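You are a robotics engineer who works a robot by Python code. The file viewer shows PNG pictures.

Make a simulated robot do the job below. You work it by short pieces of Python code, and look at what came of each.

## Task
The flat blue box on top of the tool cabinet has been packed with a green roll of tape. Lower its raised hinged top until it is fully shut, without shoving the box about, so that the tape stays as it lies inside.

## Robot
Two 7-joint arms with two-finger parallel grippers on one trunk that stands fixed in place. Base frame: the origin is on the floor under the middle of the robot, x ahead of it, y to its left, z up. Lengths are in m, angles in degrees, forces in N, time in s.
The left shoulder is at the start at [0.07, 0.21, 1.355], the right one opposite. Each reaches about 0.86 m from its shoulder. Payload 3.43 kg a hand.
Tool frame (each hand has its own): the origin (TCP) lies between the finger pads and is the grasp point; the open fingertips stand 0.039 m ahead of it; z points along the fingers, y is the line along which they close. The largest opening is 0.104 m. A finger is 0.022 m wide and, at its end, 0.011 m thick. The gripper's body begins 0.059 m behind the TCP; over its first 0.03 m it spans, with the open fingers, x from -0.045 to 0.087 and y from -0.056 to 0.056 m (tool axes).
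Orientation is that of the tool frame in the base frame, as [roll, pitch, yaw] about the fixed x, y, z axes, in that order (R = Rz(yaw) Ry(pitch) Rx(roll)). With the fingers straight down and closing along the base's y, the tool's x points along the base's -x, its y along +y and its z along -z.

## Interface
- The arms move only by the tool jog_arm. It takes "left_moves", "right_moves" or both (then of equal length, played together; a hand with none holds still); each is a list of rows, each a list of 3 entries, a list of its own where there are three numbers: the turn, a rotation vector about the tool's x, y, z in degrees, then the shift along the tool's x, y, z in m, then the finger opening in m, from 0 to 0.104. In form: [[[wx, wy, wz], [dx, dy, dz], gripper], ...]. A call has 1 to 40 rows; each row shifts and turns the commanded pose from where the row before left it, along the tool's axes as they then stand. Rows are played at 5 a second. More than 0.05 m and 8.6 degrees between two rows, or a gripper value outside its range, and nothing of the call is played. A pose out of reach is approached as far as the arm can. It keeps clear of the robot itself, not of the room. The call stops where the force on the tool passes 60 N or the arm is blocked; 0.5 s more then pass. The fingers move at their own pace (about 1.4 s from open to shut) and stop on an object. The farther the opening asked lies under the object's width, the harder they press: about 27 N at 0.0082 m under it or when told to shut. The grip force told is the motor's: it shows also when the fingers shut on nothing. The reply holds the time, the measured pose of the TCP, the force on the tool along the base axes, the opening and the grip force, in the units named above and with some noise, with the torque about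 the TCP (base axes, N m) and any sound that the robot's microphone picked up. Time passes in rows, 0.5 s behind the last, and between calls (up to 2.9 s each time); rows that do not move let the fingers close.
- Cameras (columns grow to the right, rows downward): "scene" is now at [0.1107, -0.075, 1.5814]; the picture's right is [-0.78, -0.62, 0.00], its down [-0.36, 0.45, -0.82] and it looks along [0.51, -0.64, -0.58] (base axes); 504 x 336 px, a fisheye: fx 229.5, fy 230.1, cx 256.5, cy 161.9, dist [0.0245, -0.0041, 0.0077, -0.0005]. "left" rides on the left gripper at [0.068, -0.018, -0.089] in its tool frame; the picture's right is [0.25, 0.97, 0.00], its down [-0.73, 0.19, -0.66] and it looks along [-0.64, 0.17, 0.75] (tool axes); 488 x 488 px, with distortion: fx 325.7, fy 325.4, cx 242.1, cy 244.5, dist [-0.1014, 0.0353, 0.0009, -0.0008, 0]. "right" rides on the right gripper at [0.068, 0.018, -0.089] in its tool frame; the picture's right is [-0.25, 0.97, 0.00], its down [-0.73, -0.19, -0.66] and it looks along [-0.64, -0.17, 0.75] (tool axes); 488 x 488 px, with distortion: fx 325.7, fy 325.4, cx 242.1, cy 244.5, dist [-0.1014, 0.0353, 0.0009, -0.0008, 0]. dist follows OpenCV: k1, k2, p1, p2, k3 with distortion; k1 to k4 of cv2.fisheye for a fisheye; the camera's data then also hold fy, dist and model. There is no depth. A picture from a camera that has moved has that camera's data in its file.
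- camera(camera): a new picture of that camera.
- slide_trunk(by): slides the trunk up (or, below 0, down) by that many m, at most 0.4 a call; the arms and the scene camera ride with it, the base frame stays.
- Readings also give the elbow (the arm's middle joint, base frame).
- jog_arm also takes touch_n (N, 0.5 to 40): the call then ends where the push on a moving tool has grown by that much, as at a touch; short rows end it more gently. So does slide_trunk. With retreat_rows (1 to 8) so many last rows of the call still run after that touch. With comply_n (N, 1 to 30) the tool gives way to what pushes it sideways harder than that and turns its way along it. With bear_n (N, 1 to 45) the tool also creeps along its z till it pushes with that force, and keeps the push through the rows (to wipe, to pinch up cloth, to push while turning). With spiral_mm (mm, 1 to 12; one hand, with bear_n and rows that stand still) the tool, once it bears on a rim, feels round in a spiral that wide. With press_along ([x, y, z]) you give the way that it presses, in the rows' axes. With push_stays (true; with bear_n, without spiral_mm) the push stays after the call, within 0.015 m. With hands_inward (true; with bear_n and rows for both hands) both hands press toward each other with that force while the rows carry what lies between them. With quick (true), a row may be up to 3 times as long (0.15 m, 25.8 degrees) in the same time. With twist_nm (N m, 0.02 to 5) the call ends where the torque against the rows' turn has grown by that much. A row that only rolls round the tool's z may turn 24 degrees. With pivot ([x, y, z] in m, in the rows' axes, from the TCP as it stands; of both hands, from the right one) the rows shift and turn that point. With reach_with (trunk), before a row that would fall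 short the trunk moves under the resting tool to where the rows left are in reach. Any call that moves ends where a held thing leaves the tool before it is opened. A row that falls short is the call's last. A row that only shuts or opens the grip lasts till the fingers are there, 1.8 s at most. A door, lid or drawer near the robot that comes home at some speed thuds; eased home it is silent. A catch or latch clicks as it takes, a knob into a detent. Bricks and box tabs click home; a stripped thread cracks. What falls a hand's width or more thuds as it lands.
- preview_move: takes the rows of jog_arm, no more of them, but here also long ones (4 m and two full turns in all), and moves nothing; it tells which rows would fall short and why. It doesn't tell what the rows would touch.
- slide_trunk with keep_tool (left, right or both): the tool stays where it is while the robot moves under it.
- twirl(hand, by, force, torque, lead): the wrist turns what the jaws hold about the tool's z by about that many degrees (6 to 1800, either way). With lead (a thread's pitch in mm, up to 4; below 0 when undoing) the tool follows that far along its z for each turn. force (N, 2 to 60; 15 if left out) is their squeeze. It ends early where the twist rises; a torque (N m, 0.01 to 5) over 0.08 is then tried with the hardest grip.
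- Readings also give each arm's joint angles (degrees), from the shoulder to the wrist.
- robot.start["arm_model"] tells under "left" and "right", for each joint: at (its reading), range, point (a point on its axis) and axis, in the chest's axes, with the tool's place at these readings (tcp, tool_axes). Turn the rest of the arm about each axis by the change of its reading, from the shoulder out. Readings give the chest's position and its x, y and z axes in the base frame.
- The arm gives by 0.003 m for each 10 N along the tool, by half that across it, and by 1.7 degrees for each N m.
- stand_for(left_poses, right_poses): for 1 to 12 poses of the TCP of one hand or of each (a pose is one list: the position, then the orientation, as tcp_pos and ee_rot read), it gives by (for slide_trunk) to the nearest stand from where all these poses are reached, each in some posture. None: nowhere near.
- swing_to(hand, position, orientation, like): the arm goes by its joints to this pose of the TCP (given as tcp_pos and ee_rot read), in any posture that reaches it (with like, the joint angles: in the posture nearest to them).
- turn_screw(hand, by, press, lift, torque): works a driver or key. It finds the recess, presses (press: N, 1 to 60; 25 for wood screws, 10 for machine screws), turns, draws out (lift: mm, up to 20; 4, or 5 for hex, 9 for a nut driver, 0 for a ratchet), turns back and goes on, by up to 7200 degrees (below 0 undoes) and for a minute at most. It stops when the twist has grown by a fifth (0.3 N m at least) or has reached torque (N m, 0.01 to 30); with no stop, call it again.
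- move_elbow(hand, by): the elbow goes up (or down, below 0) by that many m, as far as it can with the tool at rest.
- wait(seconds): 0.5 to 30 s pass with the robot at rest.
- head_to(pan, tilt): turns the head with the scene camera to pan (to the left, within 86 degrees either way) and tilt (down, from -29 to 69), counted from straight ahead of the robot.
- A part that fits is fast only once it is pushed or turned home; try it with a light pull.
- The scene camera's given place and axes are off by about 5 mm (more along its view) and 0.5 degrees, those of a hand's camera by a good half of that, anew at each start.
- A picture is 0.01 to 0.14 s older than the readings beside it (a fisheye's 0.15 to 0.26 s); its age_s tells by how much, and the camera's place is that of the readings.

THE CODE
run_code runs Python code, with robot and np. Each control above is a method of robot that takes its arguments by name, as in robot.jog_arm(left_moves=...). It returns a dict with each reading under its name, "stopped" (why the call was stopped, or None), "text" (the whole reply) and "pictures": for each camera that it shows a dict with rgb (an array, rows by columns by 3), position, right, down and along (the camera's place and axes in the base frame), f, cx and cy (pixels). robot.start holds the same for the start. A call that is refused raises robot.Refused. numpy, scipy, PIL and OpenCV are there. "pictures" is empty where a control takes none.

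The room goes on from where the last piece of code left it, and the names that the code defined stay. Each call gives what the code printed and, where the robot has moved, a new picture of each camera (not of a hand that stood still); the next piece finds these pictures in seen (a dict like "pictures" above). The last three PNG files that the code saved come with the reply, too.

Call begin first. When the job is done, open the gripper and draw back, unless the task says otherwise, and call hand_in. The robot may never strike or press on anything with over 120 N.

Request:
begin()

```text
The code runs in /workdir/runs/start0.
time: 0.0
left_tcp_pos: [0.4388, -0.0814, 1.302]
left_ee_rot: [179.9, -0.1, -180.0]
left_contact_force: [0.4, 0.4, 0.0]
left_ft_torque: [0.02, 0.0, 0.01]
left_width: 0.1039
left_grip_force: 0.1
left_joint angles: [145.3, -9.3, -124.3, 93.0, -39.8, 51.9, -160.6]
left_elbow: [0.2787, 0.1277, 1.6291]
right_tcp_pos: [0.1925, -0.5765, 1.2962]
right_ee_rot: [-180.0, -0.1, -179.9]
right_contact_force: [0.2, -0.6, 0.0]
right_ft_torque: [-0.02, 0.03, 0.02]
right_width: 0.1038
right_grip_force: 0.1
right_joint angles: [158.1, 15.4, 93.5, 113.9, 30.5, 45.0, 116.3]
right_elbow: [0.1961, -0.334, 1.6693]
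trunk travel left (down, up): [-0.85, 0.09]
chest position: [0.004, -0.0028, 1.3546]
chest axes: [[1.0, 0.0, -0.0027], [0.0, 1.0, 0.0022], [0.0027, -0.0022, 1.0]]
head pan, tilt: [-51.7, 35.0]
at 0 s; pictures: scene, right, left
```

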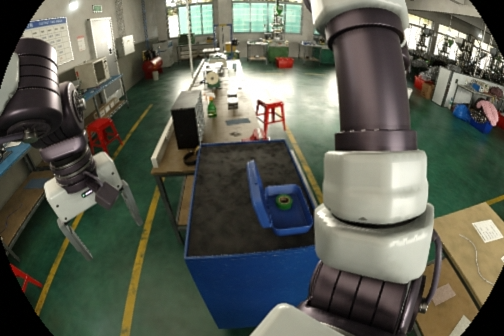

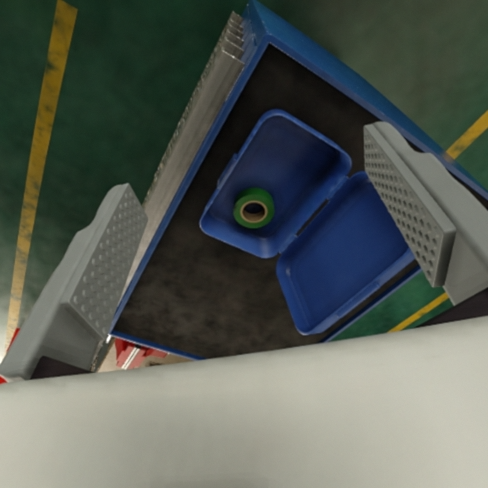

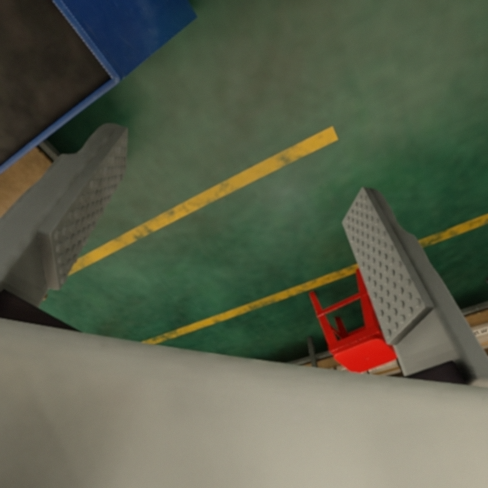

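```python
import cv2
from PIL import Image
from scipy.spatial.transform import Rotation as R
S=robot.start
print(S.keys())
for k,p in S['pictures'].items():
    print(k,{a:b for a,b in p.items() if a!='rgb'})
def save(p,name,box=None,s=3):
    im=Image.fromarray(p['rgb'])
    if box: im=im.crop(box)
    im=im.resize((im.width*s,im.height*s),Image.BICUBIC); im.save(name)
save(S['pictures']['scene'],'a.png',(170,120,350,300),6)
save(S['pictures']['right'],'b.png',(170,80,450,360),4)
print(S['arm_model'])
```

```text
dict_keys(['stopped', 'text', 'time', 'left_tcp_pos', 'left_ee_rot', 'left_contact_force', 'left_ft_torque', 'left_width', 'left_grip_force', 'left_joint angles', 'left_elbow', 'right_tcp_pos', 'right_ee_rot', 'right_contact_force', 'right_ft_torque', 'right_width', 'right_grip_force', 'right_joint angles', 'right_elbow', 'trunk travel left (down, up)', 'chest position', 'chest axes', 'head pan, tilt', 'pictures', 'arm_model'])
scene {'position': array([ 0.1107, -0.075 ,  1.5814]), 'right': array([-7.844e-01, -6.202e-01,  7.000e-04]), 'down': array([-0.358 ,  0.4518, -0.8171]), 'along': array([ 0.5065, -0.6413, -0.5764]), 'f': 229.5, 'cx': 256.5, 'cy': 161.9, 'fy': 230.1, 'dist': array([ 0.0245, -0.0041,  0.0077, -0.0005]), 'model': 'fisheye', 'age_s': 0.188}
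right {'position': array([ 0.1237, -0.5583,  1.3853]), 'right': array([ 2.516e-01,  9.679e-01, -7.000e-04]), 'down': array([ 0.7316, -0.1897,  0.6548]), 'along': array([ 0.6336, -0.1653, -0.7558]), 'f': 325.7, 'cx': 242.1, 'cy': 244.5, 'fy': 325.4, 'dist': array([-0.1014,  0.0353,  0.0009, -0.0008,  0.    ]), 'model': 'radial', 'age_s': 0.028}
left {'position': array([ 0.3721, -0.0995,  1.3897]), 'right': array([-0.2516,  0.9678,  0.0021]), 'down': array([0.7303, 0.1885, 0.6567]), 'along': array([ 0.6352,  0.1668, -0.7541]), 'f': 325.7, 'cx': 242.1, 'cy': 244.5, 'fy': 325.4, 'dist': array([-0.1014,  0.0353,  0.0009, -0.0008,  0.    ]), 'model': 'radial', 'age_s': 0.021}
{'left': {'at': [145.3, -9.34, -124.33, 93.0, -39.81, 51.86, -160.57], 'range': [[-66.0, 170.0], [-23.0, 147.0], [-147.0, 147.0], [2.0, 144.0], [-84.0, 84.0], [-115.0, 115.0], [-172.0, 172.0]], 'point': [[0.0663, 0.1419, 0.0001], [0.0663, 0.2126, -0.0001], [0.126, 0.1955, 0.0866], [0.2768, 0.1309, 0.2757], [0.3744, -0.0552, 0.1947], [0.4308, -0.0752, 0.1482], [0.431, -0.0754, 0.0932]], 'axis': [[0.0, -1.0, 0.0022], [-0.8236, 0.0013, 0.5671], [-0.5596, 0.1605, -0.8131], [0.7321, 0.5555, -0.3942], [-0.5792, 0.2029, -0.7895], [0.3328, 0.943, -0.0017], [-0.0042, 0.0033, 1.0]], 'slides': [False, False, False, False, False, False, False], 'tcp': [0.4316, -0.0759, -0.0513], 'tool_axes': [[-1.0, 0.0001, -0.0042], [0.0001, 1.0, -0.0033], [0.0042, -0.0033, -1.0]]}, 'right': {'at': [158.06, 15.4, 93.55, 113.86, 30.54, 45.05, 116.34], 'range': [[-66.0, 170.0], [-23.0, 147.0], [-147.0, 147.0], [2.0, 144.0], [-84.0, 84.0], [-115.0, 115.0], [-172.0, 172.0]], 'point': [[0.0663, -0.1358, 0.0007], [0.0663, -0.2065, 0.0009], [0.1045, -0.2345, 0.0963], [0.1921, -0.3292, 0.3109], [0.1609, -0.521, 0.1972], [0.1849, -0.5693, 0.1439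], [0.1852, -0.5695, 0.0889]], 'axis': [[0.0, -1.0, 0.0022], [0.9286, -0.0008, -0.3711], [0.3577, -0.2635, 0.8959], [0.9329, 0.0588, -0.3552], [0.3106, -0.6305, 0.7113], [0.896, 0.444, 0.0023], [0.0043, -0.0036, -1.0]], 'slides': [False, False, False, False, False, False, False], 'tcp': [0.1858, -0.57, -0.0556], 'tool_axes': [[-1.0, -0.0003, -0.0043], [-0.0003, 1.0, -0.0036], [0.0043, -0.0036, -1.0]]}}
at 0 s; pictures: a.png, b.png
```

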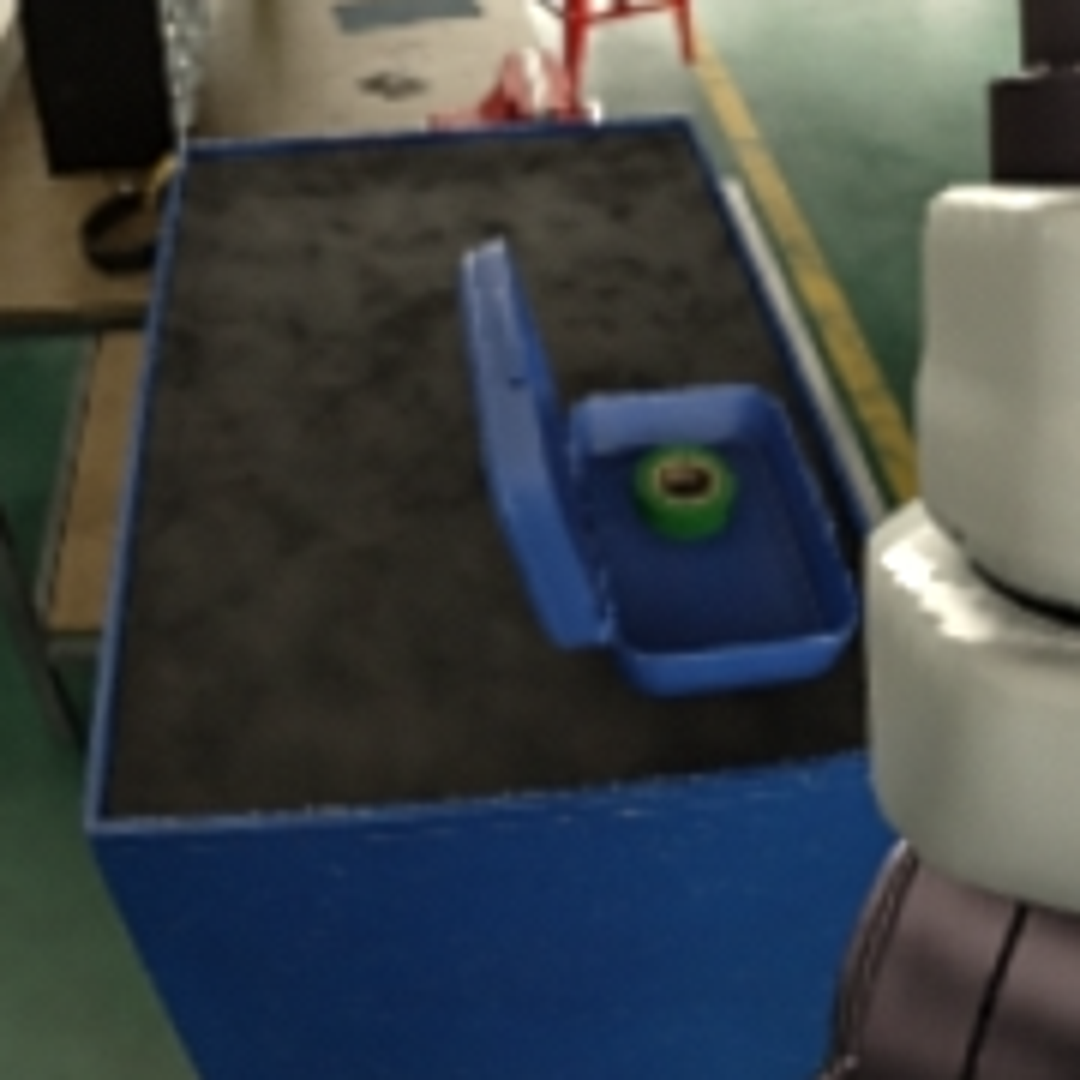

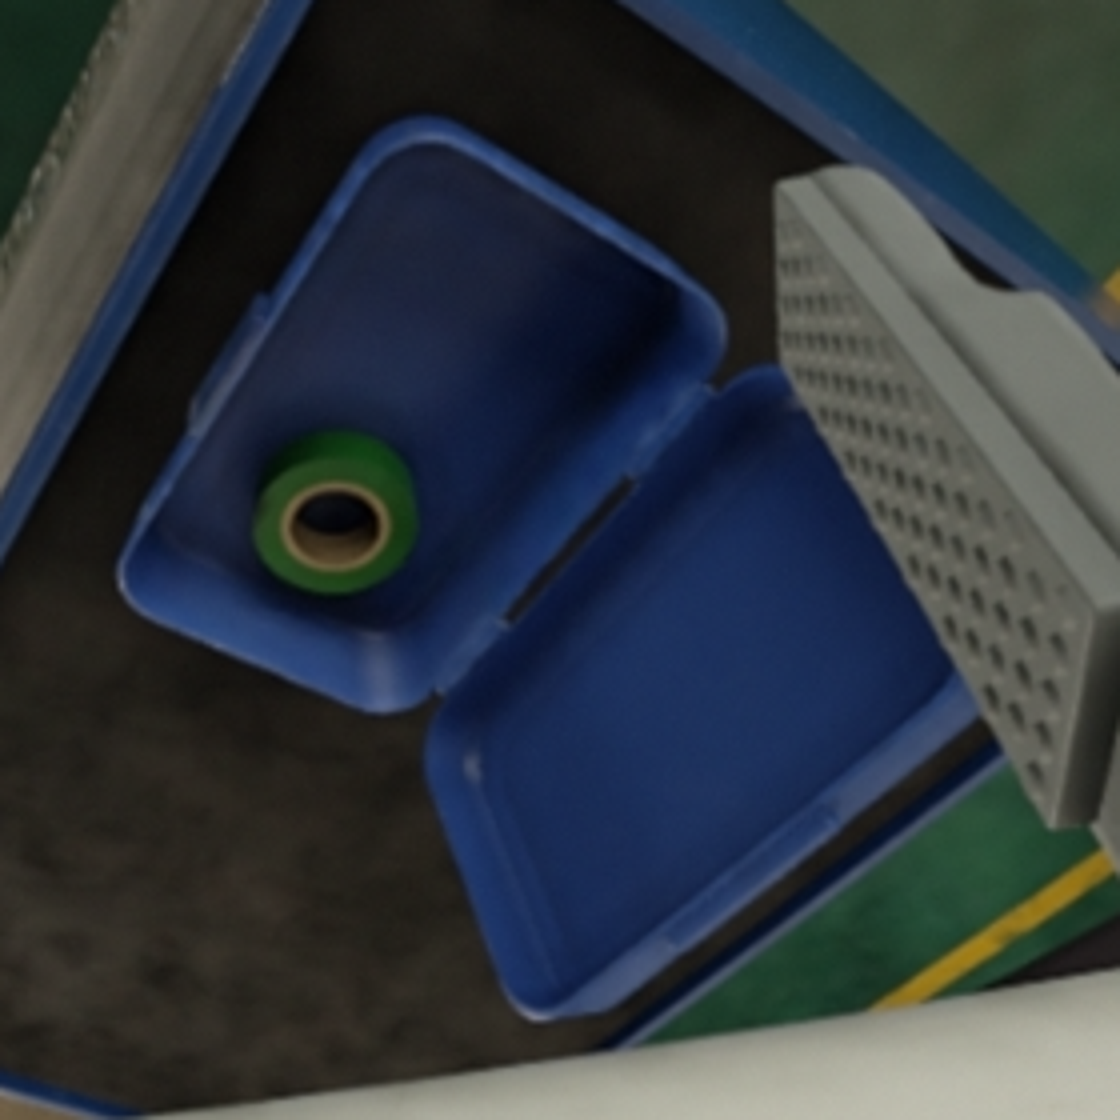

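```python
def K(p): return np.array([[p['f'],0,p['cx']],[0,p.get('fy',p['f']),p['cy']],[0,0,1.]])
def Rc(p):
    M=np.array([p['right'],p['down'],p['along']]).T
    u,_,v=np.linalg.svd(M); return u@v
def ray(p,uv):
    a=np.array(uv,float).reshape(1,1,2)
    if p['model']=='fisheye': n=cv2.fisheye.undistortPoints(a,K(p),np.array(p['dist'],float))
    else: n=cv2.undistortPoints(a,K(p),np.array(p['dist'],float))
    d=Rc(p)@np.array([*n.ravel(),1]); return np.array(p['position']),d/np.linalg.norm(d)
def proj(p,X):
    X=np.atleast_2d(X); c=(X-p['position'])@Rc(p)
    if p['model']=='fisheye': uv,_=cv2.fisheye.projectPoints(c.reshape(-1,1,3),np.zeros(3),np.zeros(3),K(p),np.array(p['dist'],float))
    else: uv,_=cv2.projectPoints(c.reshape(-1,1,3),np.zeros(3),np.zeros(3),K(p),np.array(p['dist'],float))
    return uv.reshape(-1,2)
def tri(*obs):
    A=np.zeros((3,3));b=np.zeros(3);rs=[ray(p,uv) for p,uv in obs]
    for o,d in rs:
        M=np.eye(3)-np.outer(d,d);A+=M;b+=M@o
    X=np.linalg.solve(A,b)
    return X.round(4),[round(float(np.linalg.norm(np.cross(X-o,d))),4) for o,d in rs]
def onz(p,uv,z):
    o,d=ray(p,uv); return (o+d*(z-o[2])/d[2]).round(4)
sc=S['pictures']['scene'];rr=S['pictures']['right']
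a=lambda x,y:(170+(x+.5)/6-.5,120+(y+.5)/6-.5)
b=lambda x,y:(170+(x+.5)/4-.5,80+(y+.5)/4-.5)
print('tape top',tri((sc,a(684,478)),(rr,b(335,526))))
print('far front corner',tri((sc,a(762,390)),(rr,b(122,585))))
print('far hinge corner',tri((sc,a(582,400)),(rr,b(385,710))))
print('near front corner',tri((sc,a(845,632)),(rr,b(410,122))))
print('near hinge corner',tri((sc,a(630,655)),(rr,b(722,325))))
print('lid far top',tri((sc,a(502,240)),(rr,b(535,1018))))
print('cab corner',tri((sc,a(690,120)),(rr,(109,333))))
print('cab corner near',tri((sc,a(90,825)),(S['pictures']['left'],(117,80))))
```

```text
tape top (array([ 0.4062, -0.6143,  0.981 ]), [0.0033, 0.0033])
far front corner (array([ 0.4001, -0.6957,  0.9997]), [0.0039, 0.0039])
far hinge corner (array([ 0.4848, -0.6129,  1.003 ]), [0.0038, 0.0038])
near front corner (array([ 0.2609, -0.5565,  0.9928]), [0.004, 0.004])
near hinge corner (array([ 0.3471, -0.4699,  0.9973]), [0.0026, 0.0026])
lid far top (array([ 0.5184, -0.5743,  1.1329]), [0.003, 0.003])
cab corner (array([ 0.6574, -1.0121,  0.969 ]), [0.0017, 0.0017])
cab corner near (array([ 0.5052, -0.2198,  0.973 ]), [0.0002, 0.0002])
at 0 s; pictures: none, as the robot has not moved
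```

```python
last=S
def pose(r=None,h='right'):
    r=r or last
    return np.array(r[h+'_tcp_pos'],float),R.from_euler('xyz',r[h+'_ee_rot'],degrees=True)
def rows_to(ways,g,start=None,step=0.03,ang=6.0):
    p,Q=start or pose()
    rows=[]
    for w in ways:
        P2,Q2=np.array(w[0],float),w[1]
        gg=w[2] if len(w)>2 else g
        rv=(Q.inv()*Q2).as_rotvec()
        n=max(1,int(np.ceil(max(np.linalg.norm(P2-p)/step,np.degrees(np.linalg.norm(rv))/ang))))
        p0,Q0=p.copy(),Q
        for i in range(1,n+1):
            pn=p0+(P2-p0)*i/n;Qn=Q0*R.from_rotvec(rv*i/n)
            rows.append([np.degrees((Q.inv()*Qn).as_rotvec()).tolist(),Q.inv().apply(pn-p).tolist(),gg])
            p,Q=pn,Qn
    return rows
def show(r):
    print({k:r[k] for k in r if k.startswith('right_') or k in('stopped','time')})
    for l in r['text'].split('\n'):
        if not l.startswith(('left_','right_','time','trunk t','chest','head')): print('  >',l)
def go(ways,g,step=0.03,ang=6.0,**kw):
    global last
    rows=rows_to(ways,g,step=step,ang=ang)
    last=robot.jog_arm(right_moves=rows,**kw); show(last); return last
def frame(z,y):
    z=np.array(z,float);z/=np.linalg.norm(z);y=np.array(y,float);y-=z*(y@z);y/=np.linalg.norm(y)
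    return R.from_matrix(np.array([np.cross(y,z),y,z]).T)
u=np.array([.695,-.719,0]);f=np.array([-.719,-.695,0]);Z=np.array([0,0,1.])
C=np.array([.373,-.584,1.0])
Q1=frame(-Z,-f)
P1=C-0.12*u+0.22*Z
print(P1)
print(robot.preview_move(right_moves=rows_to([(P1,Q1)],0.104))['text'])
```

```text
[ 0.2896  -0.49772  1.22   ]
every row is in reach
at 0 s; pictures: scene
```

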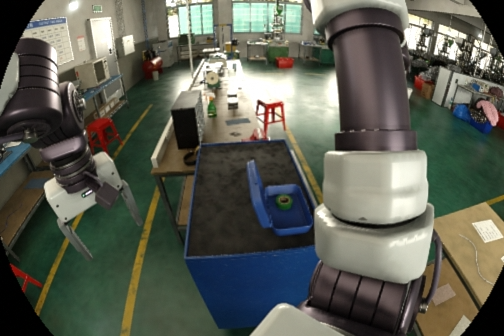

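```python
P1=C-0.10*u+0.24*Z
r=go([(P1,Q1)],0.104)
V1=robot.camera(camera='right')['pictures']['right']
save(V1,'a.png',None,2)
```

```text
{'stopped': None, 'time': 3.0, 'right_tcp_pos': [0.3039, -0.5132, 1.2397], 'right_ee_rot': [179.8, 0.0, 134.0], 'right_contact_force': [0.0, -0.2, 0.2], 'right_ft_torque': [0.01, 0.0, 0.0], 'right_width': 0.1038, 'right_grip_force': 0.0, 'right_joint angles': [166.9, 21.7, 133.2, 119.0, -5.6, 36.0, 172.3], 'right_elbow': [0.1627, -0.3623, 1.6632]}
  > right joints allow a turn about the tool's z of: [0.0, -350.0]
at 3 s; pictures: scene, right, a.png
```

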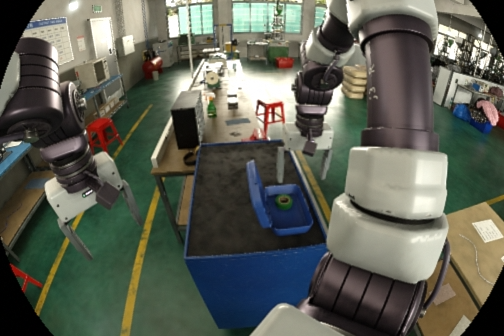

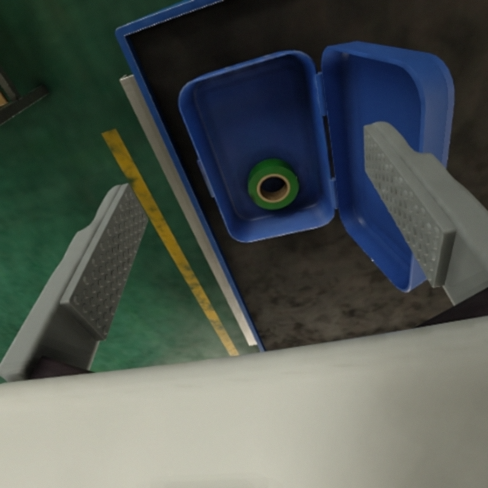

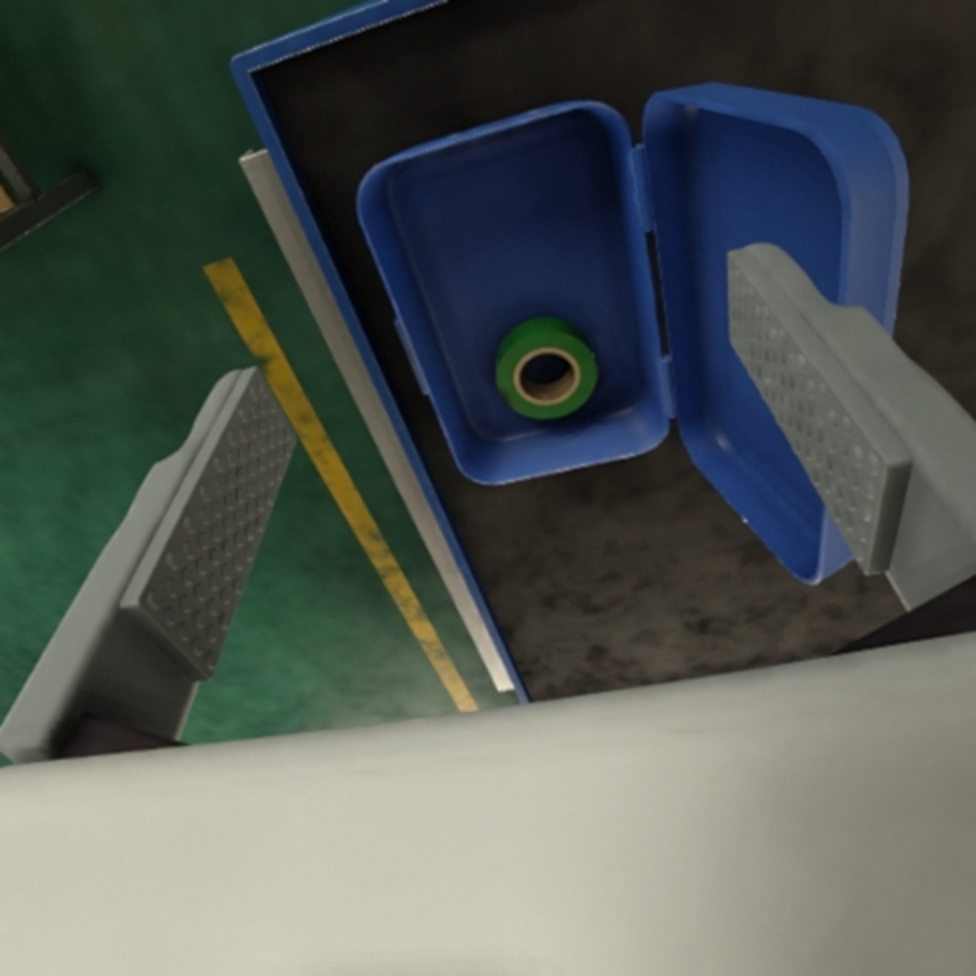

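```python
r=go([(C-0.10*u-0.10*f+0.25*Z,R.from_euler('z',15,degrees=True)*Q1)],0.104)
V2=robot.camera(camera='right')['pictures']['right']
save(V2,'a.png',None,2)
Q3=R.from_euler('z',90,degrees=True)*Q1
r=go([(C+0.02*f+0.25*Z,Q3)],0.104,ang=8)
V3=robot.camera(camera='right')['pictures']['right']
save(V3,'b.png',None,2)
Q4=R.from_euler('z',179,degrees=True)*Q1
r=go([(C+0.03*u-0.03*f+0.25*Z,Q4)],0.104,ang=8)
V4=robot.camera(camera='right')['pictures']['right']
save(V4,'c.png',None,2)
```

```text
{'stopped': None, 'time': 4.2, 'right_tcp_pos': [0.3668, -0.4455, 1.2506], 'right_ee_rot': [-179.7, -0.5, 148.0], 'right_contact_force': [0.2, 0.6, -0.1], 'right_ft_torque': [0.01, 0.03, -0.02], 'right_width': 0.1038, 'right_grip_force': 0.0, 'right_joint angles': [163.2, 16.7, 147.0, 118.9, -5.6, 38.0, 172.3], 'right_elbow': [0.1916, -0.327, 1.6692]}
  > right hand out of reach, approached as far as the arm can: row 4 (row 4: joint 3, 7 at its end (1 is at the shoulder); short by 0.01 m and 1.0 degrees)
  > right joints allow a turn about the tool's z of: [0.0, -350.0]
{'stopped': None, 'time': 7.4, 'right_tcp_pos': [0.3597, -0.5977, 1.2475], 'right_ee_rot': [-179.7, 0.4, -135.9], 'right_contact_force': [-0.2, 0.2, -0.4], 'right_ft_torque': [0.03, -0.02, 0.0], 'right_width': 0.1038, 'right_grip_force': 0.2, 'right_joint angles': [144.9, 22.2, 116.1, 93.5, 34.1, 45.8, 98.1], 'right_elbow': [0.264, -0.3689, 1.6125]}
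  > right joints allow a turn about the tool's z of: [100.0, -290.0]
{'stopped': None, 'time': 10.4, 'right_tcp_pos': [0.4171, -0.5855, 1.2515], 'right_ee_rot': [179.9, 0.1, -46.8], 'right_contact_force': [-0.4, -0.8, 1.0], 'right_ft_torque': [0.0, 0.02, 0.0], 'right_width': 0.1038, 'right_grip_force': 0.0, 'right_joint angles': [132.7, 19.6, 110.3, 81.3, 59.0, 44.5, 30.7], 'right_elbow': [0.3186, -0.3544, 1.566]}
  > right joints allow a turn about the tool's z of: [180.0, -210.0]
at 10 s; pictures: scene, right, a.png, b.png, c.png
```

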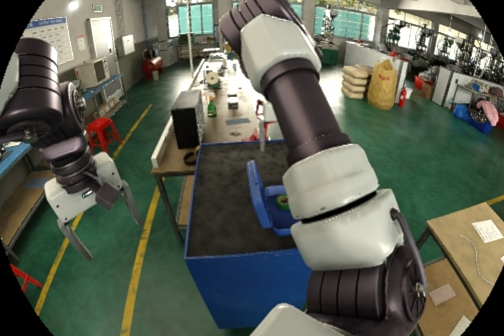

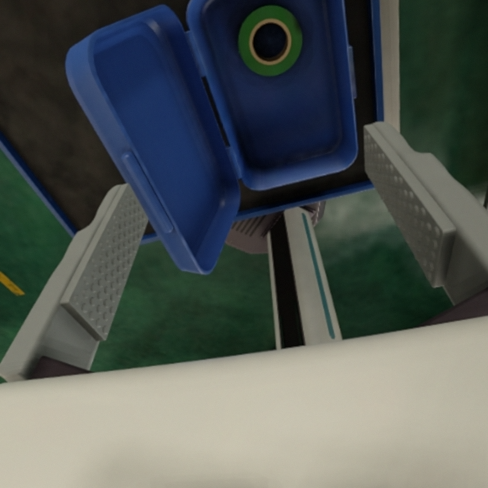

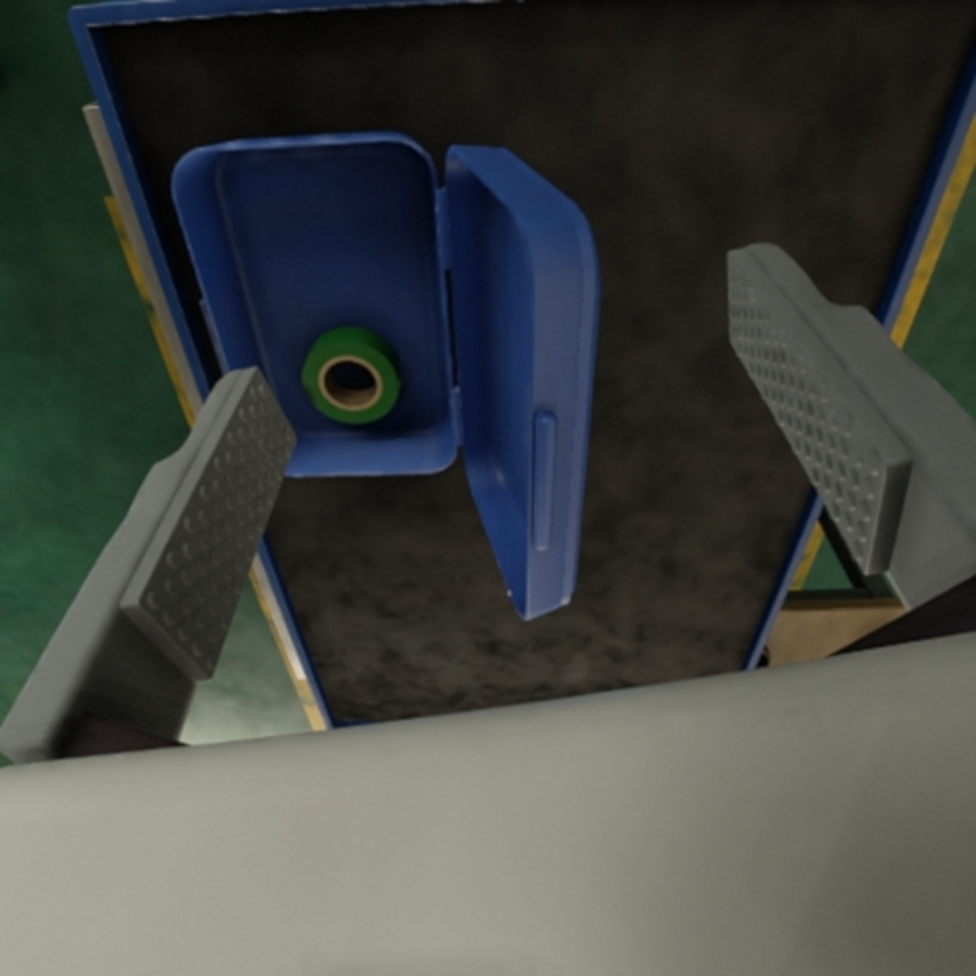

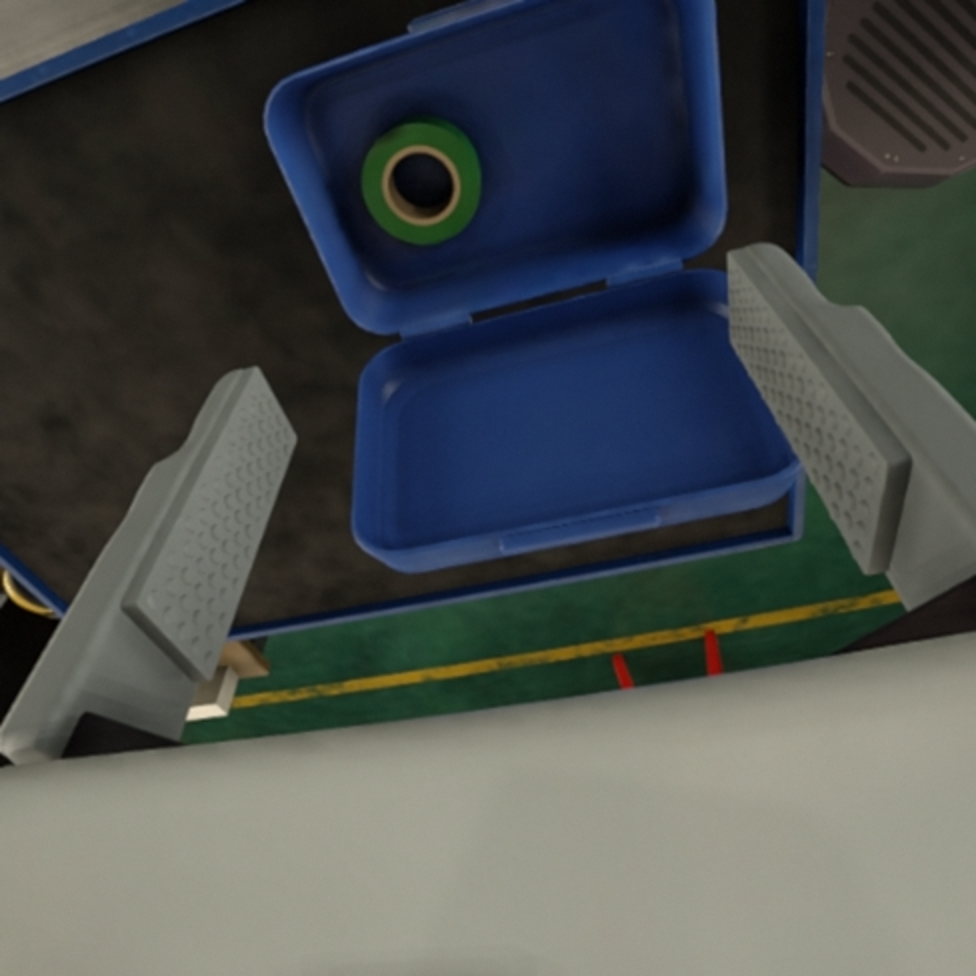

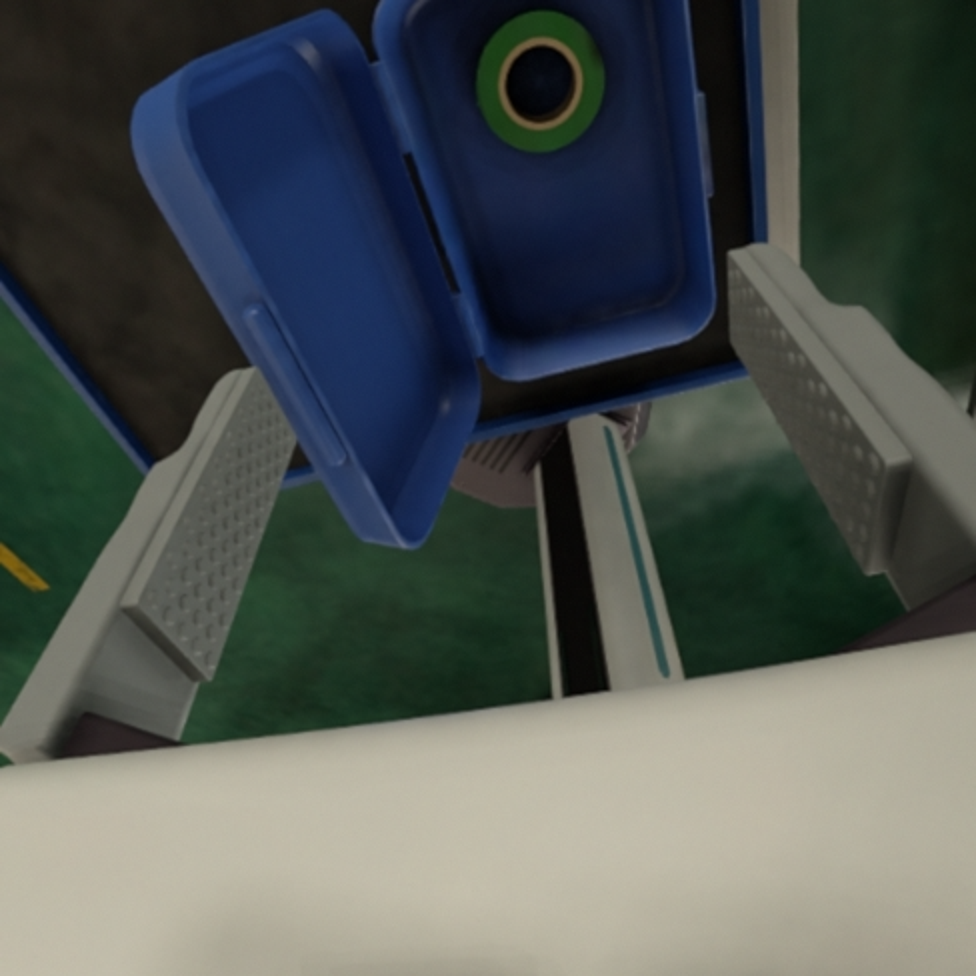

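```python
h=lambda x,y:((x+.5)/2-.5,(y+.5)/2-.5)
pts={}
def T(n,*o):
    X,e=tri(*o);pts[n]=X;print(n,X,e)
T('tape',(V1,h(546,376)),(V2,h(350,383)),(V3,h(421,185)),(V4,h(540,83)))
T('h_near_out',(V1,h(640,146)),(V2,h(442,188)),(V3,h(683,265)),(V4,h(481,357)))
T('h_near_in',(V1,h(650,232)),(V2,h(449,269)),(V3,h(607,285)),(V4,h(455,293)))
T('h_far_in',(V1,h(666,356)),(V2,h(456,387)),(V3,h(471,319)),(V4,h(408,153)))
T('h_far_out',(V1,h(673,418)),(V2,h(460,446)),(V3,h(401,337)),(V4,h(375,63)))
T('lidtab_near',(V2,h(546,412)),(V3,h(660,520)),(V4,h(338,462)))
T('lidtab_far',(V2,h(542,549)),(V3,h(501,547)),(V4,h(251,308)))
T('boxtab_far',(V1,h(424,393)),(V3,h(409,25)),(V4,h(703,93)))
T('boxtab_near',(V1,h(395,320)),(V2,h(201,301)),(V4,h(712,195)))
T('cabcorner',(V1,h(233,60)),(V2,h(69,10)))
T('cabcorner_in',(V1,h(250,72)),(V2,h(90,26)))
```

```text
tape [ 0.4034 -0.6145  0.9827] [0.0008, 0.0007, 0.0, 0.0015]
h_near_out [ 0.3643 -0.4782  1.006 ] [0.0022, 0.0012, 0.0003, 0.0031]
h_near_in [ 0.3942 -0.507   1.0061] [0.001, 0.0012, 0.0004, 0.0018]
h_far_in [ 0.447  -0.5598  1.0045] [0.0011, 0.0008, 0.0013, 0.0024]
h_far_out [ 0.4757 -0.5891  1.0081] [0.001, 0.0013, 0.0004, 0.002]
lidtab_near [ 0.4263 -0.4782  1.1401] [0.0008, 0.0018, 0.0017]
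lidtab_far [ 0.4749 -0.5276  1.141 ] [0.0015, 0.0002, 0.0014]
boxtab_far [ 0.3386 -0.65    1.004 ] [0.0013, 0.0001, 0.0012]
boxtab_near [ 0.3047 -0.6158  1.0027] [0.0009, 0.0009, 0.0017]
cabcorner [ 0.1841 -0.542   0.9745] [0.0, 0.0]
cabcorner_in [ 0.1905 -0.5459  0.9635] [0.0001, 0.0001]
at 10 s; pictures: none, as the robot has not moved
```

```python
H=np.array([.4203,-.5335,1.006]);u=np.array([.709,-.705,0]);u/=np.linalg.norm(u);f=np.array([u[1],-u[0],0]);print(f)
def B(a_,b_,c_): return H+a_*u+b_*f+c_*Z
def toB(X): d=np.array(X)-H; return np.array([d@u,d@f,d[2]]).round(4)
def L(a_,r_,n_,th):
    t=np.radians(th); return B(a_,r_*np.cos(t)-n_*np.sin(t),r_*np.sin(t)+n_*np.cos(t))
def rrect(hl,b0,b1,rad):
    o=[]
    for (ca,cb,s) in[(hl-rad,b1-rad,0),(-hl+rad,b1-rad,90),(-hl+rad,b0+rad,180),(hl-rad,b0+rad,270)]:
        for t in np.radians(np.linspace(s,s+90,7)): o.append((ca+rad*np.cos(t),cb+rad*np.sin(t)))
    o.append(o[0]); o=np.array(o)
    return np.concatenate([np.linspace(o[i],o[i+1],6) for i in range(len(o)-1)])
def overlay(p,th,name,hl=.105,b0=.003,b1=.137,lh=.026,s=2,box=None):
    im=cv2.resize(p['rgb'],None,fx=s,fy=s,interpolation=cv2.INTER_CUBIC)
    im=(255*(im/255.)**0.75).astype(np.uint8).copy()
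    rr_=rrect(hl,b0,b1,.022)
    for P,col in[([B(x,y,0) for x,y in rr_],(255,0,0)),([L(x,y,0,th) for x,y in rr_],(255,255,0)),([L(x,y,lh,th) for x,y in rrect(hl-.003,b0+.003,b1-.003,.02)],(0,255,255))]:
        q=(proj(p,np.array(P))+.5)*s-.5
        cv2.polylines(im,[np.round(q).astype(np.int32)],False,col,1)
    if box: im=im[box[1]*s:box[3]*s,box[0]*s:box[2]*s]
    Image.fromarray(im).save(name)
overlay(V1,105,'a.png');overlay(V2,105,'b.png');overlay(V4,105,'c.png')
for k,v in pts.items(): print(k,toB(v))
```

```text
[-0.70510366 -0.70910425  0.        ]
tape [ 0.0451  0.0694 -0.0233]
h_near_out [-0.0787  0.0003  0.    ]
h_near_in [-0.0372 -0.0004  0.0001]
h_far_in [ 0.0375 -0.0002 -0.0015]
h_far_out [0.0785 0.0004 0.0021]
lidtab_near [-0.0347 -0.0434  0.1341]
lidtab_far [ 0.0346 -0.0427  0.135 ]
boxtab_far [ 0.0242  0.1402 -0.002 ]
boxtab_near [-0.0239  0.1399 -0.0033]
cabcorner [-0.1615  0.1726 -0.0315]
cabcorner_in [-0.1542  0.1708 -0.0425]
at 10 s; pictures: a.png, b.png, c.png
```

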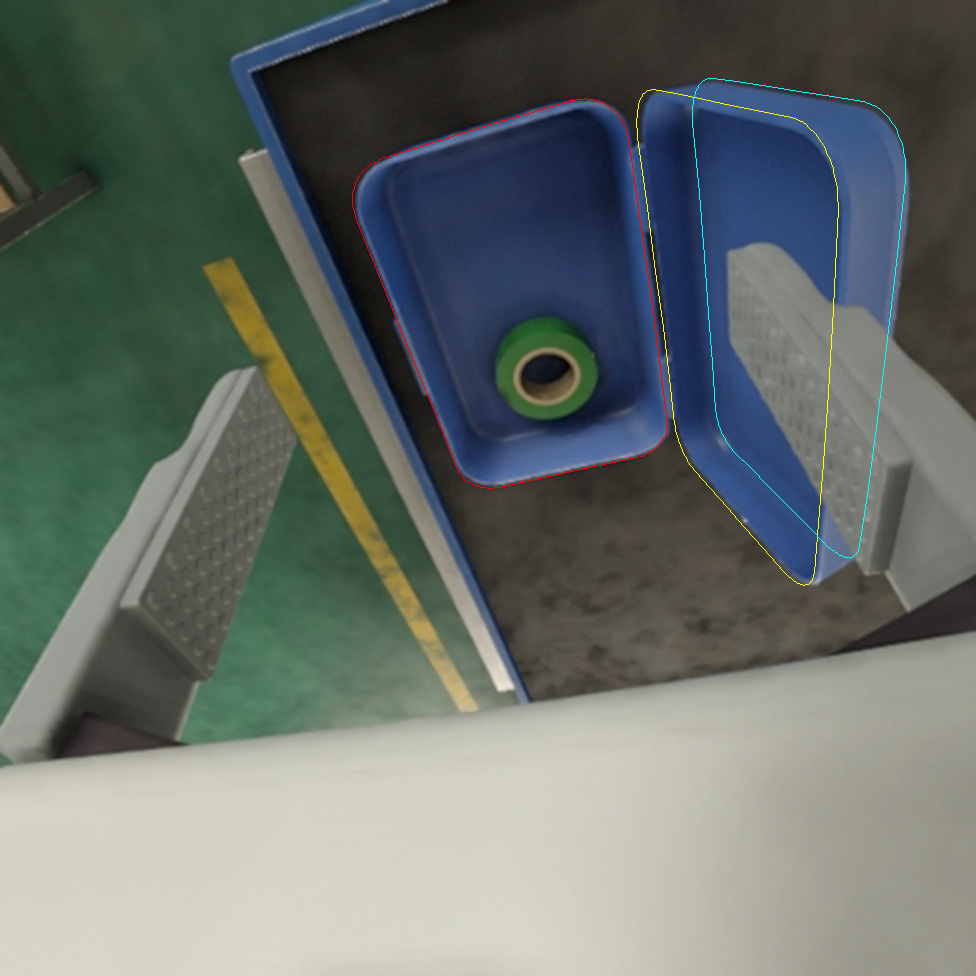

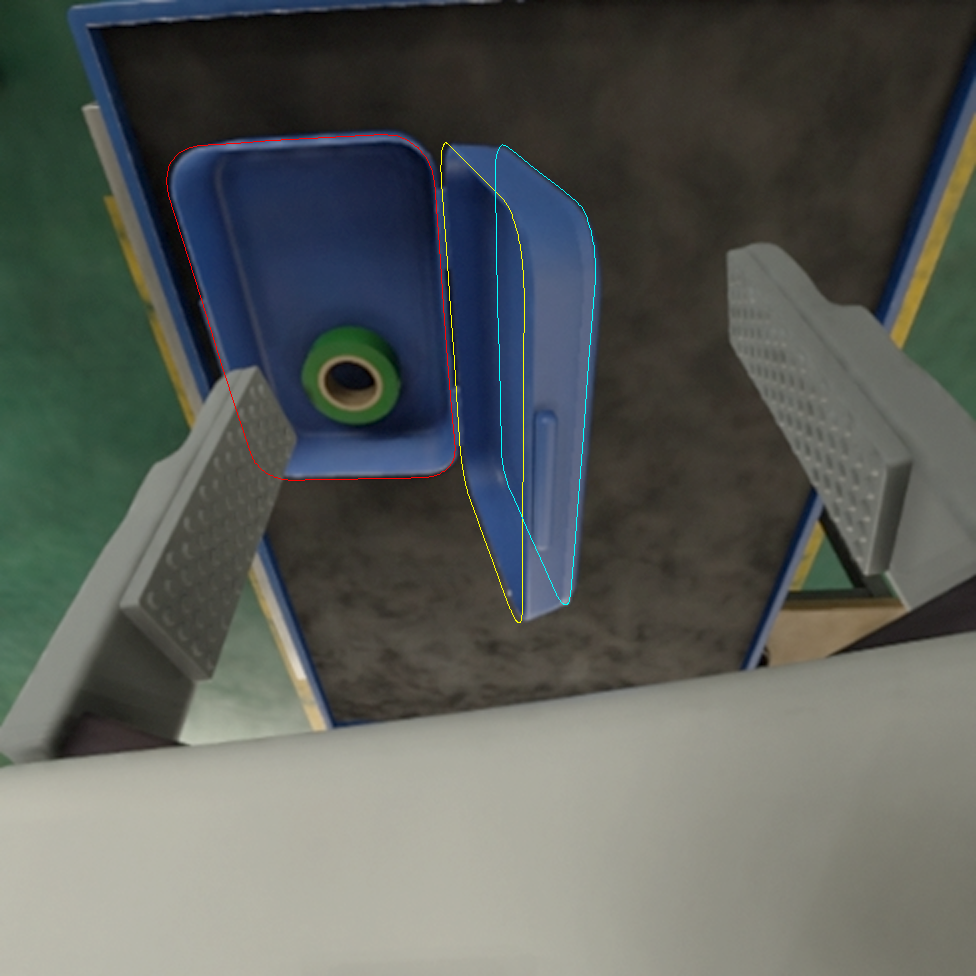

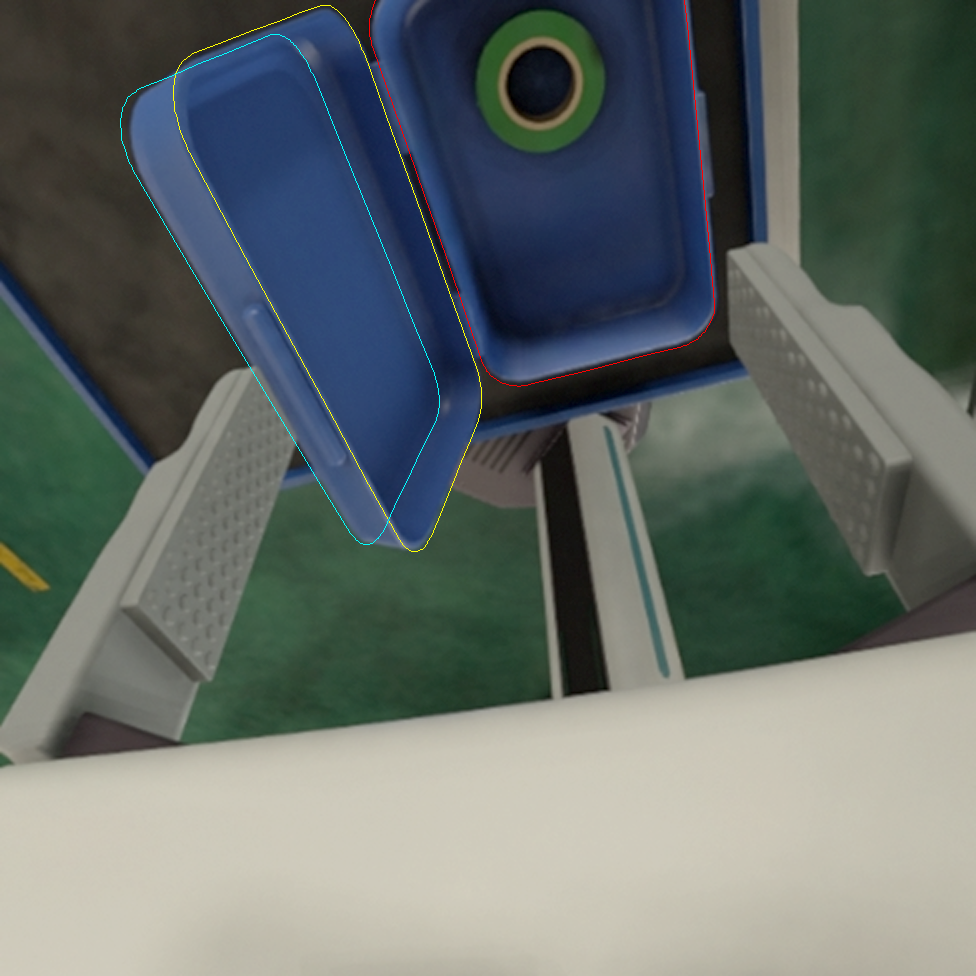

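```python
def rad(th): t=np.radians(th); return f*np.cos(t)+Z*np.sin(t)
def nrm(th): t=np.radians(th); return -f*np.sin(t)+Z*np.cos(t)
def cage(th,r_=0.157,n_=0.013,a_=0.0,phi=None):
    phi=th if phi is None else phi
    tip=L(a_,r_-0.039,n_,th)
    return (tip+0.039*rad(phi),frame(-rad(phi),-nrm(phi)))
w=[cage(105,0.21),cage(105)]+[cage(t) for t in range(100,0,-5)]
rows=rows_to(w,0.06,step=0.045,ang=8);print(len(rows))
print(robot.preview_move(right_moves=rows)['text'])
print(cage(105,.21)[0],cage(10)[0])
```

```text
25
right hand would fall short: row 22, 23, 24, 25 (row 22: joint 3 at its end (1 is at the shoulder); short by 0.012 m and 4.0 degrees; another posture of the arm reaches the last pose; with reach_with the robot looks for a place from which the rows are in reach)
[ 0.46747781 -0.48605452  1.20547978] [ 0.31287225 -0.64153727  1.04606526]
at 10 s; pictures: scene
```

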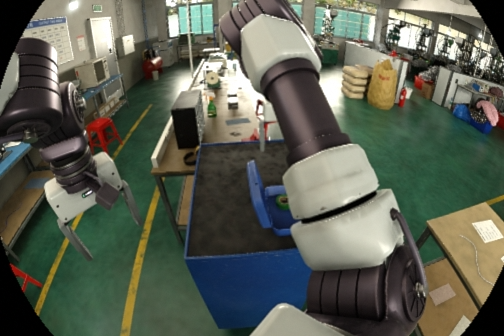

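```python
r=go([cage(105,0.195,0.015)],0.07)
V5=robot.camera(camera='right')['pictures']['right']
overlay(V5,105,'a.png')
```

```text
{'stopped': None, 'time': 11.8, 'right_tcp_pos': [0.4672, -0.4869, 1.1891], 'right_ee_rot': [164.9, 0.0, -45.3], 'right_contact_force': [0.6, 0.0, -0.3], 'right_ft_torque': [-0.02, -0.01, 0.01], 'right_width': 0.0701, 'right_grip_force': 0.1, 'right_joint angles': [119.6, -1.0, 116.4, 91.0, 50.0, 39.0, 37.7], 'right_elbow': [0.3851, -0.2331, 1.5201]}
  > right joints allow a turn about the tool's z of: [150.0, -220.0]
at 12 s; pictures: scene, right, a.png
```

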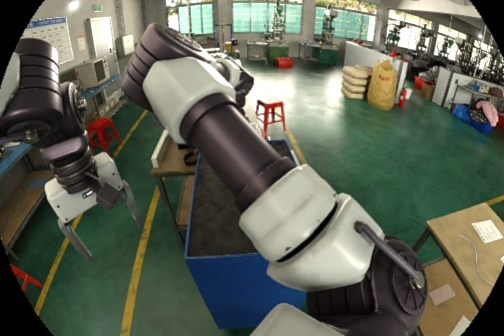

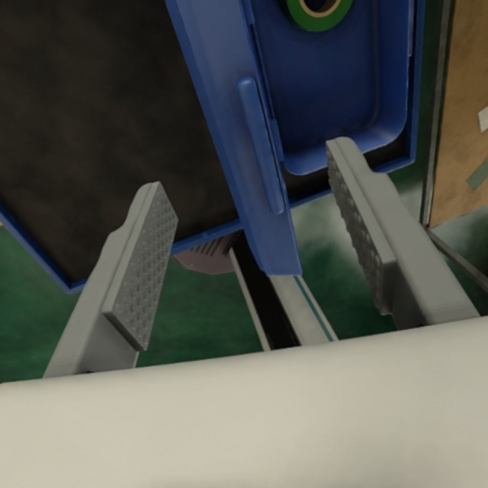

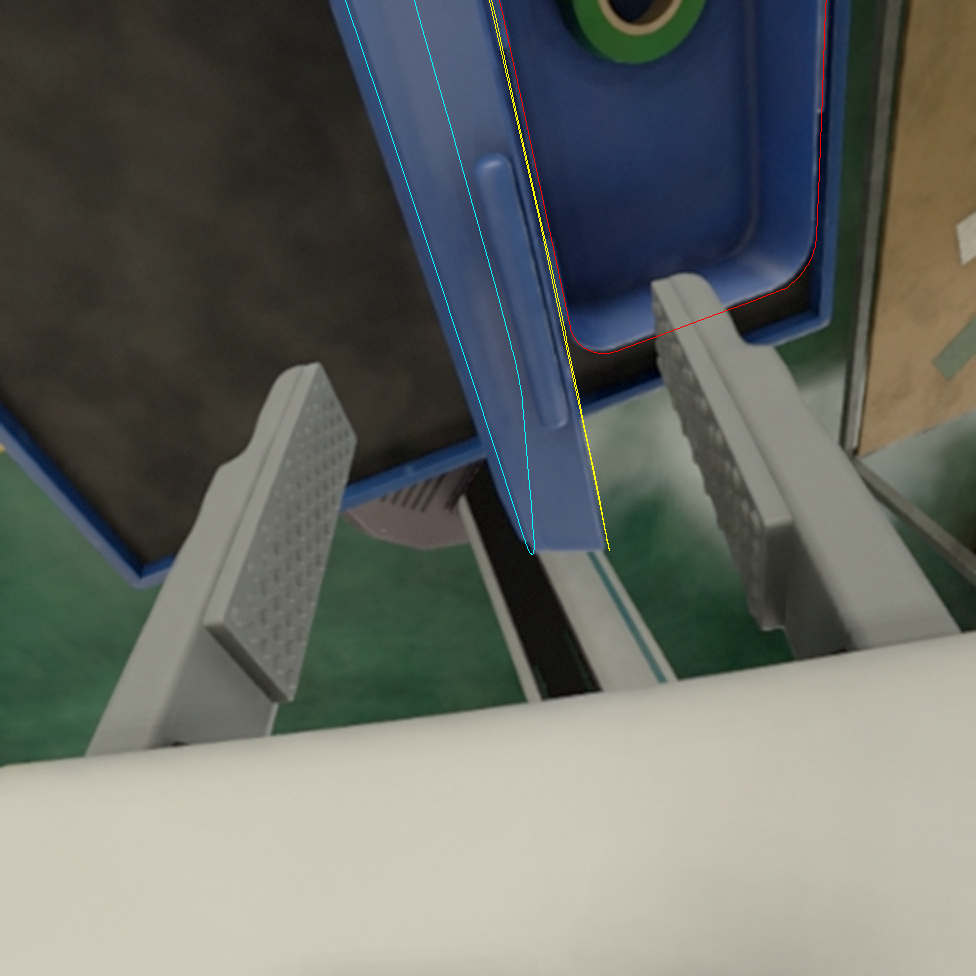

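```python
r=go([cage(105,0.153,0.015)],0.05,step=0.01,touch_n=4)
r=go([cage(t,0.153,0.015) for t in np.arange(103,88,-2)],0.05,touch_n=4)
V6=robot.camera(camera='right')['pictures']['right']
overlay(V6,93,'a.png',lh=.028)
```

```text
{'stopped': None, 'time': 13.8, 'right_tcp_pos': [0.4564, -0.4965, 1.1513], 'right_ee_rot': [164.8, -0.3, -44.7], 'right_contact_force': [-0.4, 0.0, 0.2], 'right_ft_torque': [0.0, -0.02, -0.01], 'right_width': 0.05, 'right_grip_force': 0.0, 'right_joint angles': [115.3, 0.1, 116.5, 92.7, 48.7, 33.2, 35.5], 'right_elbow': [0.3978, -0.2359, 1.4968]}
  > right joints allow a turn about the tool's z of: [150.0, -220.0]
{'stopped': None, 'time': 15.9, 'right_tcp_pos': [0.4291, -0.5254, 1.1588], 'right_ee_rot': [-178.7, 0.3, -44.7], 'right_contact_force': [0.9, -0.2, -0.2], 'right_ft_torque': [0.0, -0.03, 0.01], 'right_width': 0.05, 'right_grip_force': 0.2, 'right_joint angles': [121.9, 12.6, 115.0, 94.7, 56.3, 27.9, 26.0], 'right_elbow': [0.3636, -0.3136, 1.5268]}
  > right joints allow a turn about the tool's z of: [160.0, -200.0]
at 16 s; pictures: scene, right, a.png
```

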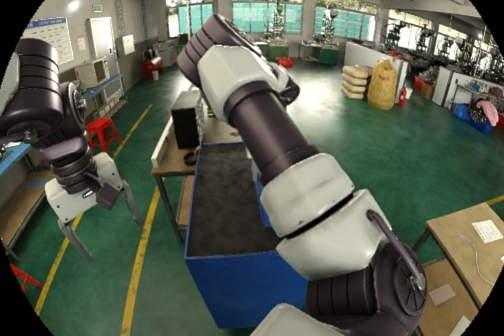

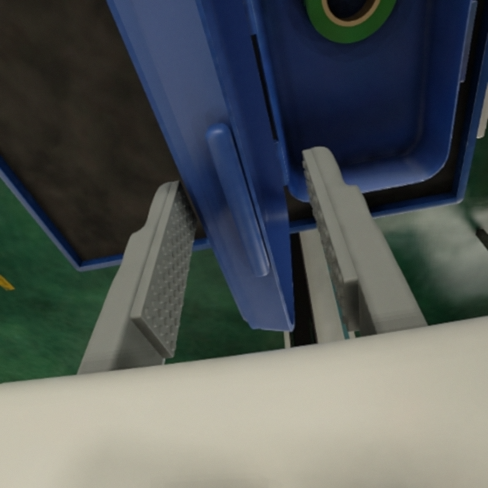

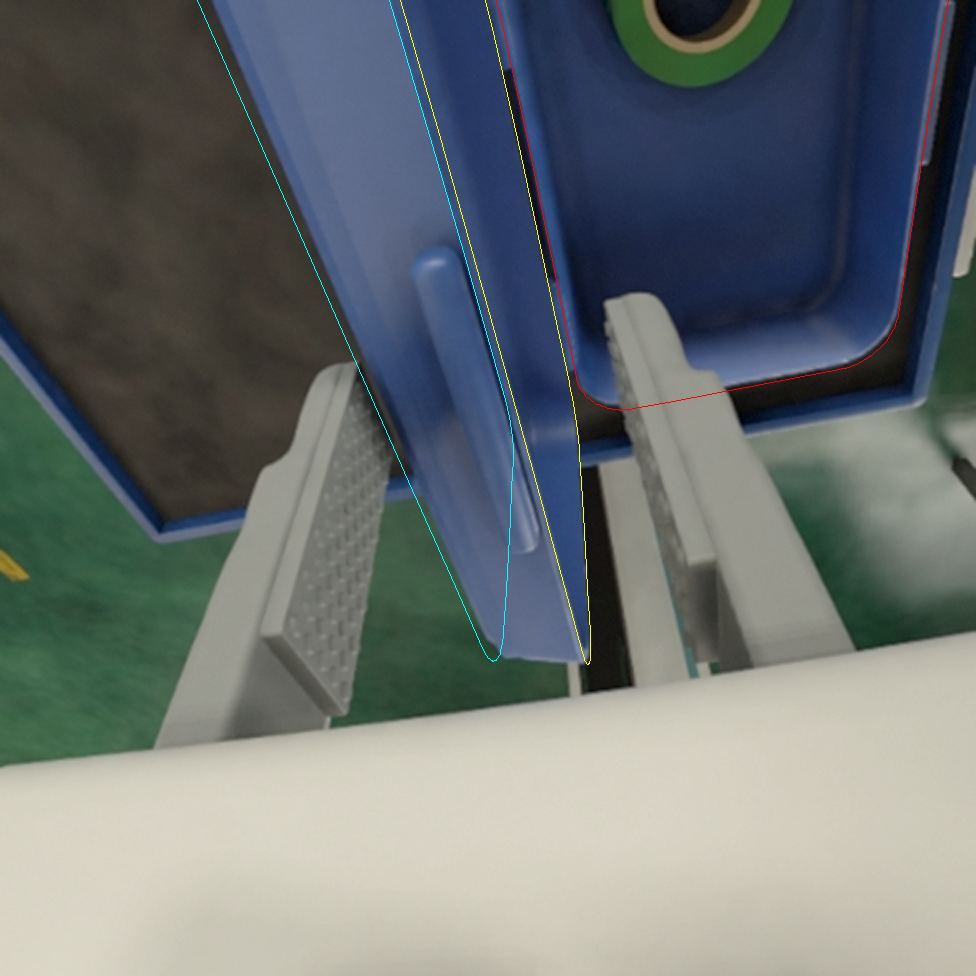

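```python
r=go([cage(t,0.153,0.015) for t in np.arange(87,54,-2)],0.05,touch_n=4)
V7=robot.camera(camera='right')['pictures']['right']
overlay(V7,59,'a.png',lh=.026)
```

```text
{'stopped': None, 'time': 20.1, 'right_tcp_pos': [0.3671, -0.5841, 1.1382], 'right_ee_rot': [-145.2, -0.1, -44.9], 'right_contact_force': [0.2, -0.4, -0.4], 'right_ft_torque': [0.0, 0.01, -0.03], 'right_width': 0.05, 'right_grip_force': 0.3, 'right_joint angles': [135.1, 48.6, 116.6, 83.0, 70.1, 32.3, 14.1], 'right_elbow': [0.2321, -0.4928, 1.4971]}
  > right joints allow a turn about the tool's z of: [180.0, -190.0]
at 20 s; pictures: scene, right, a.png
```

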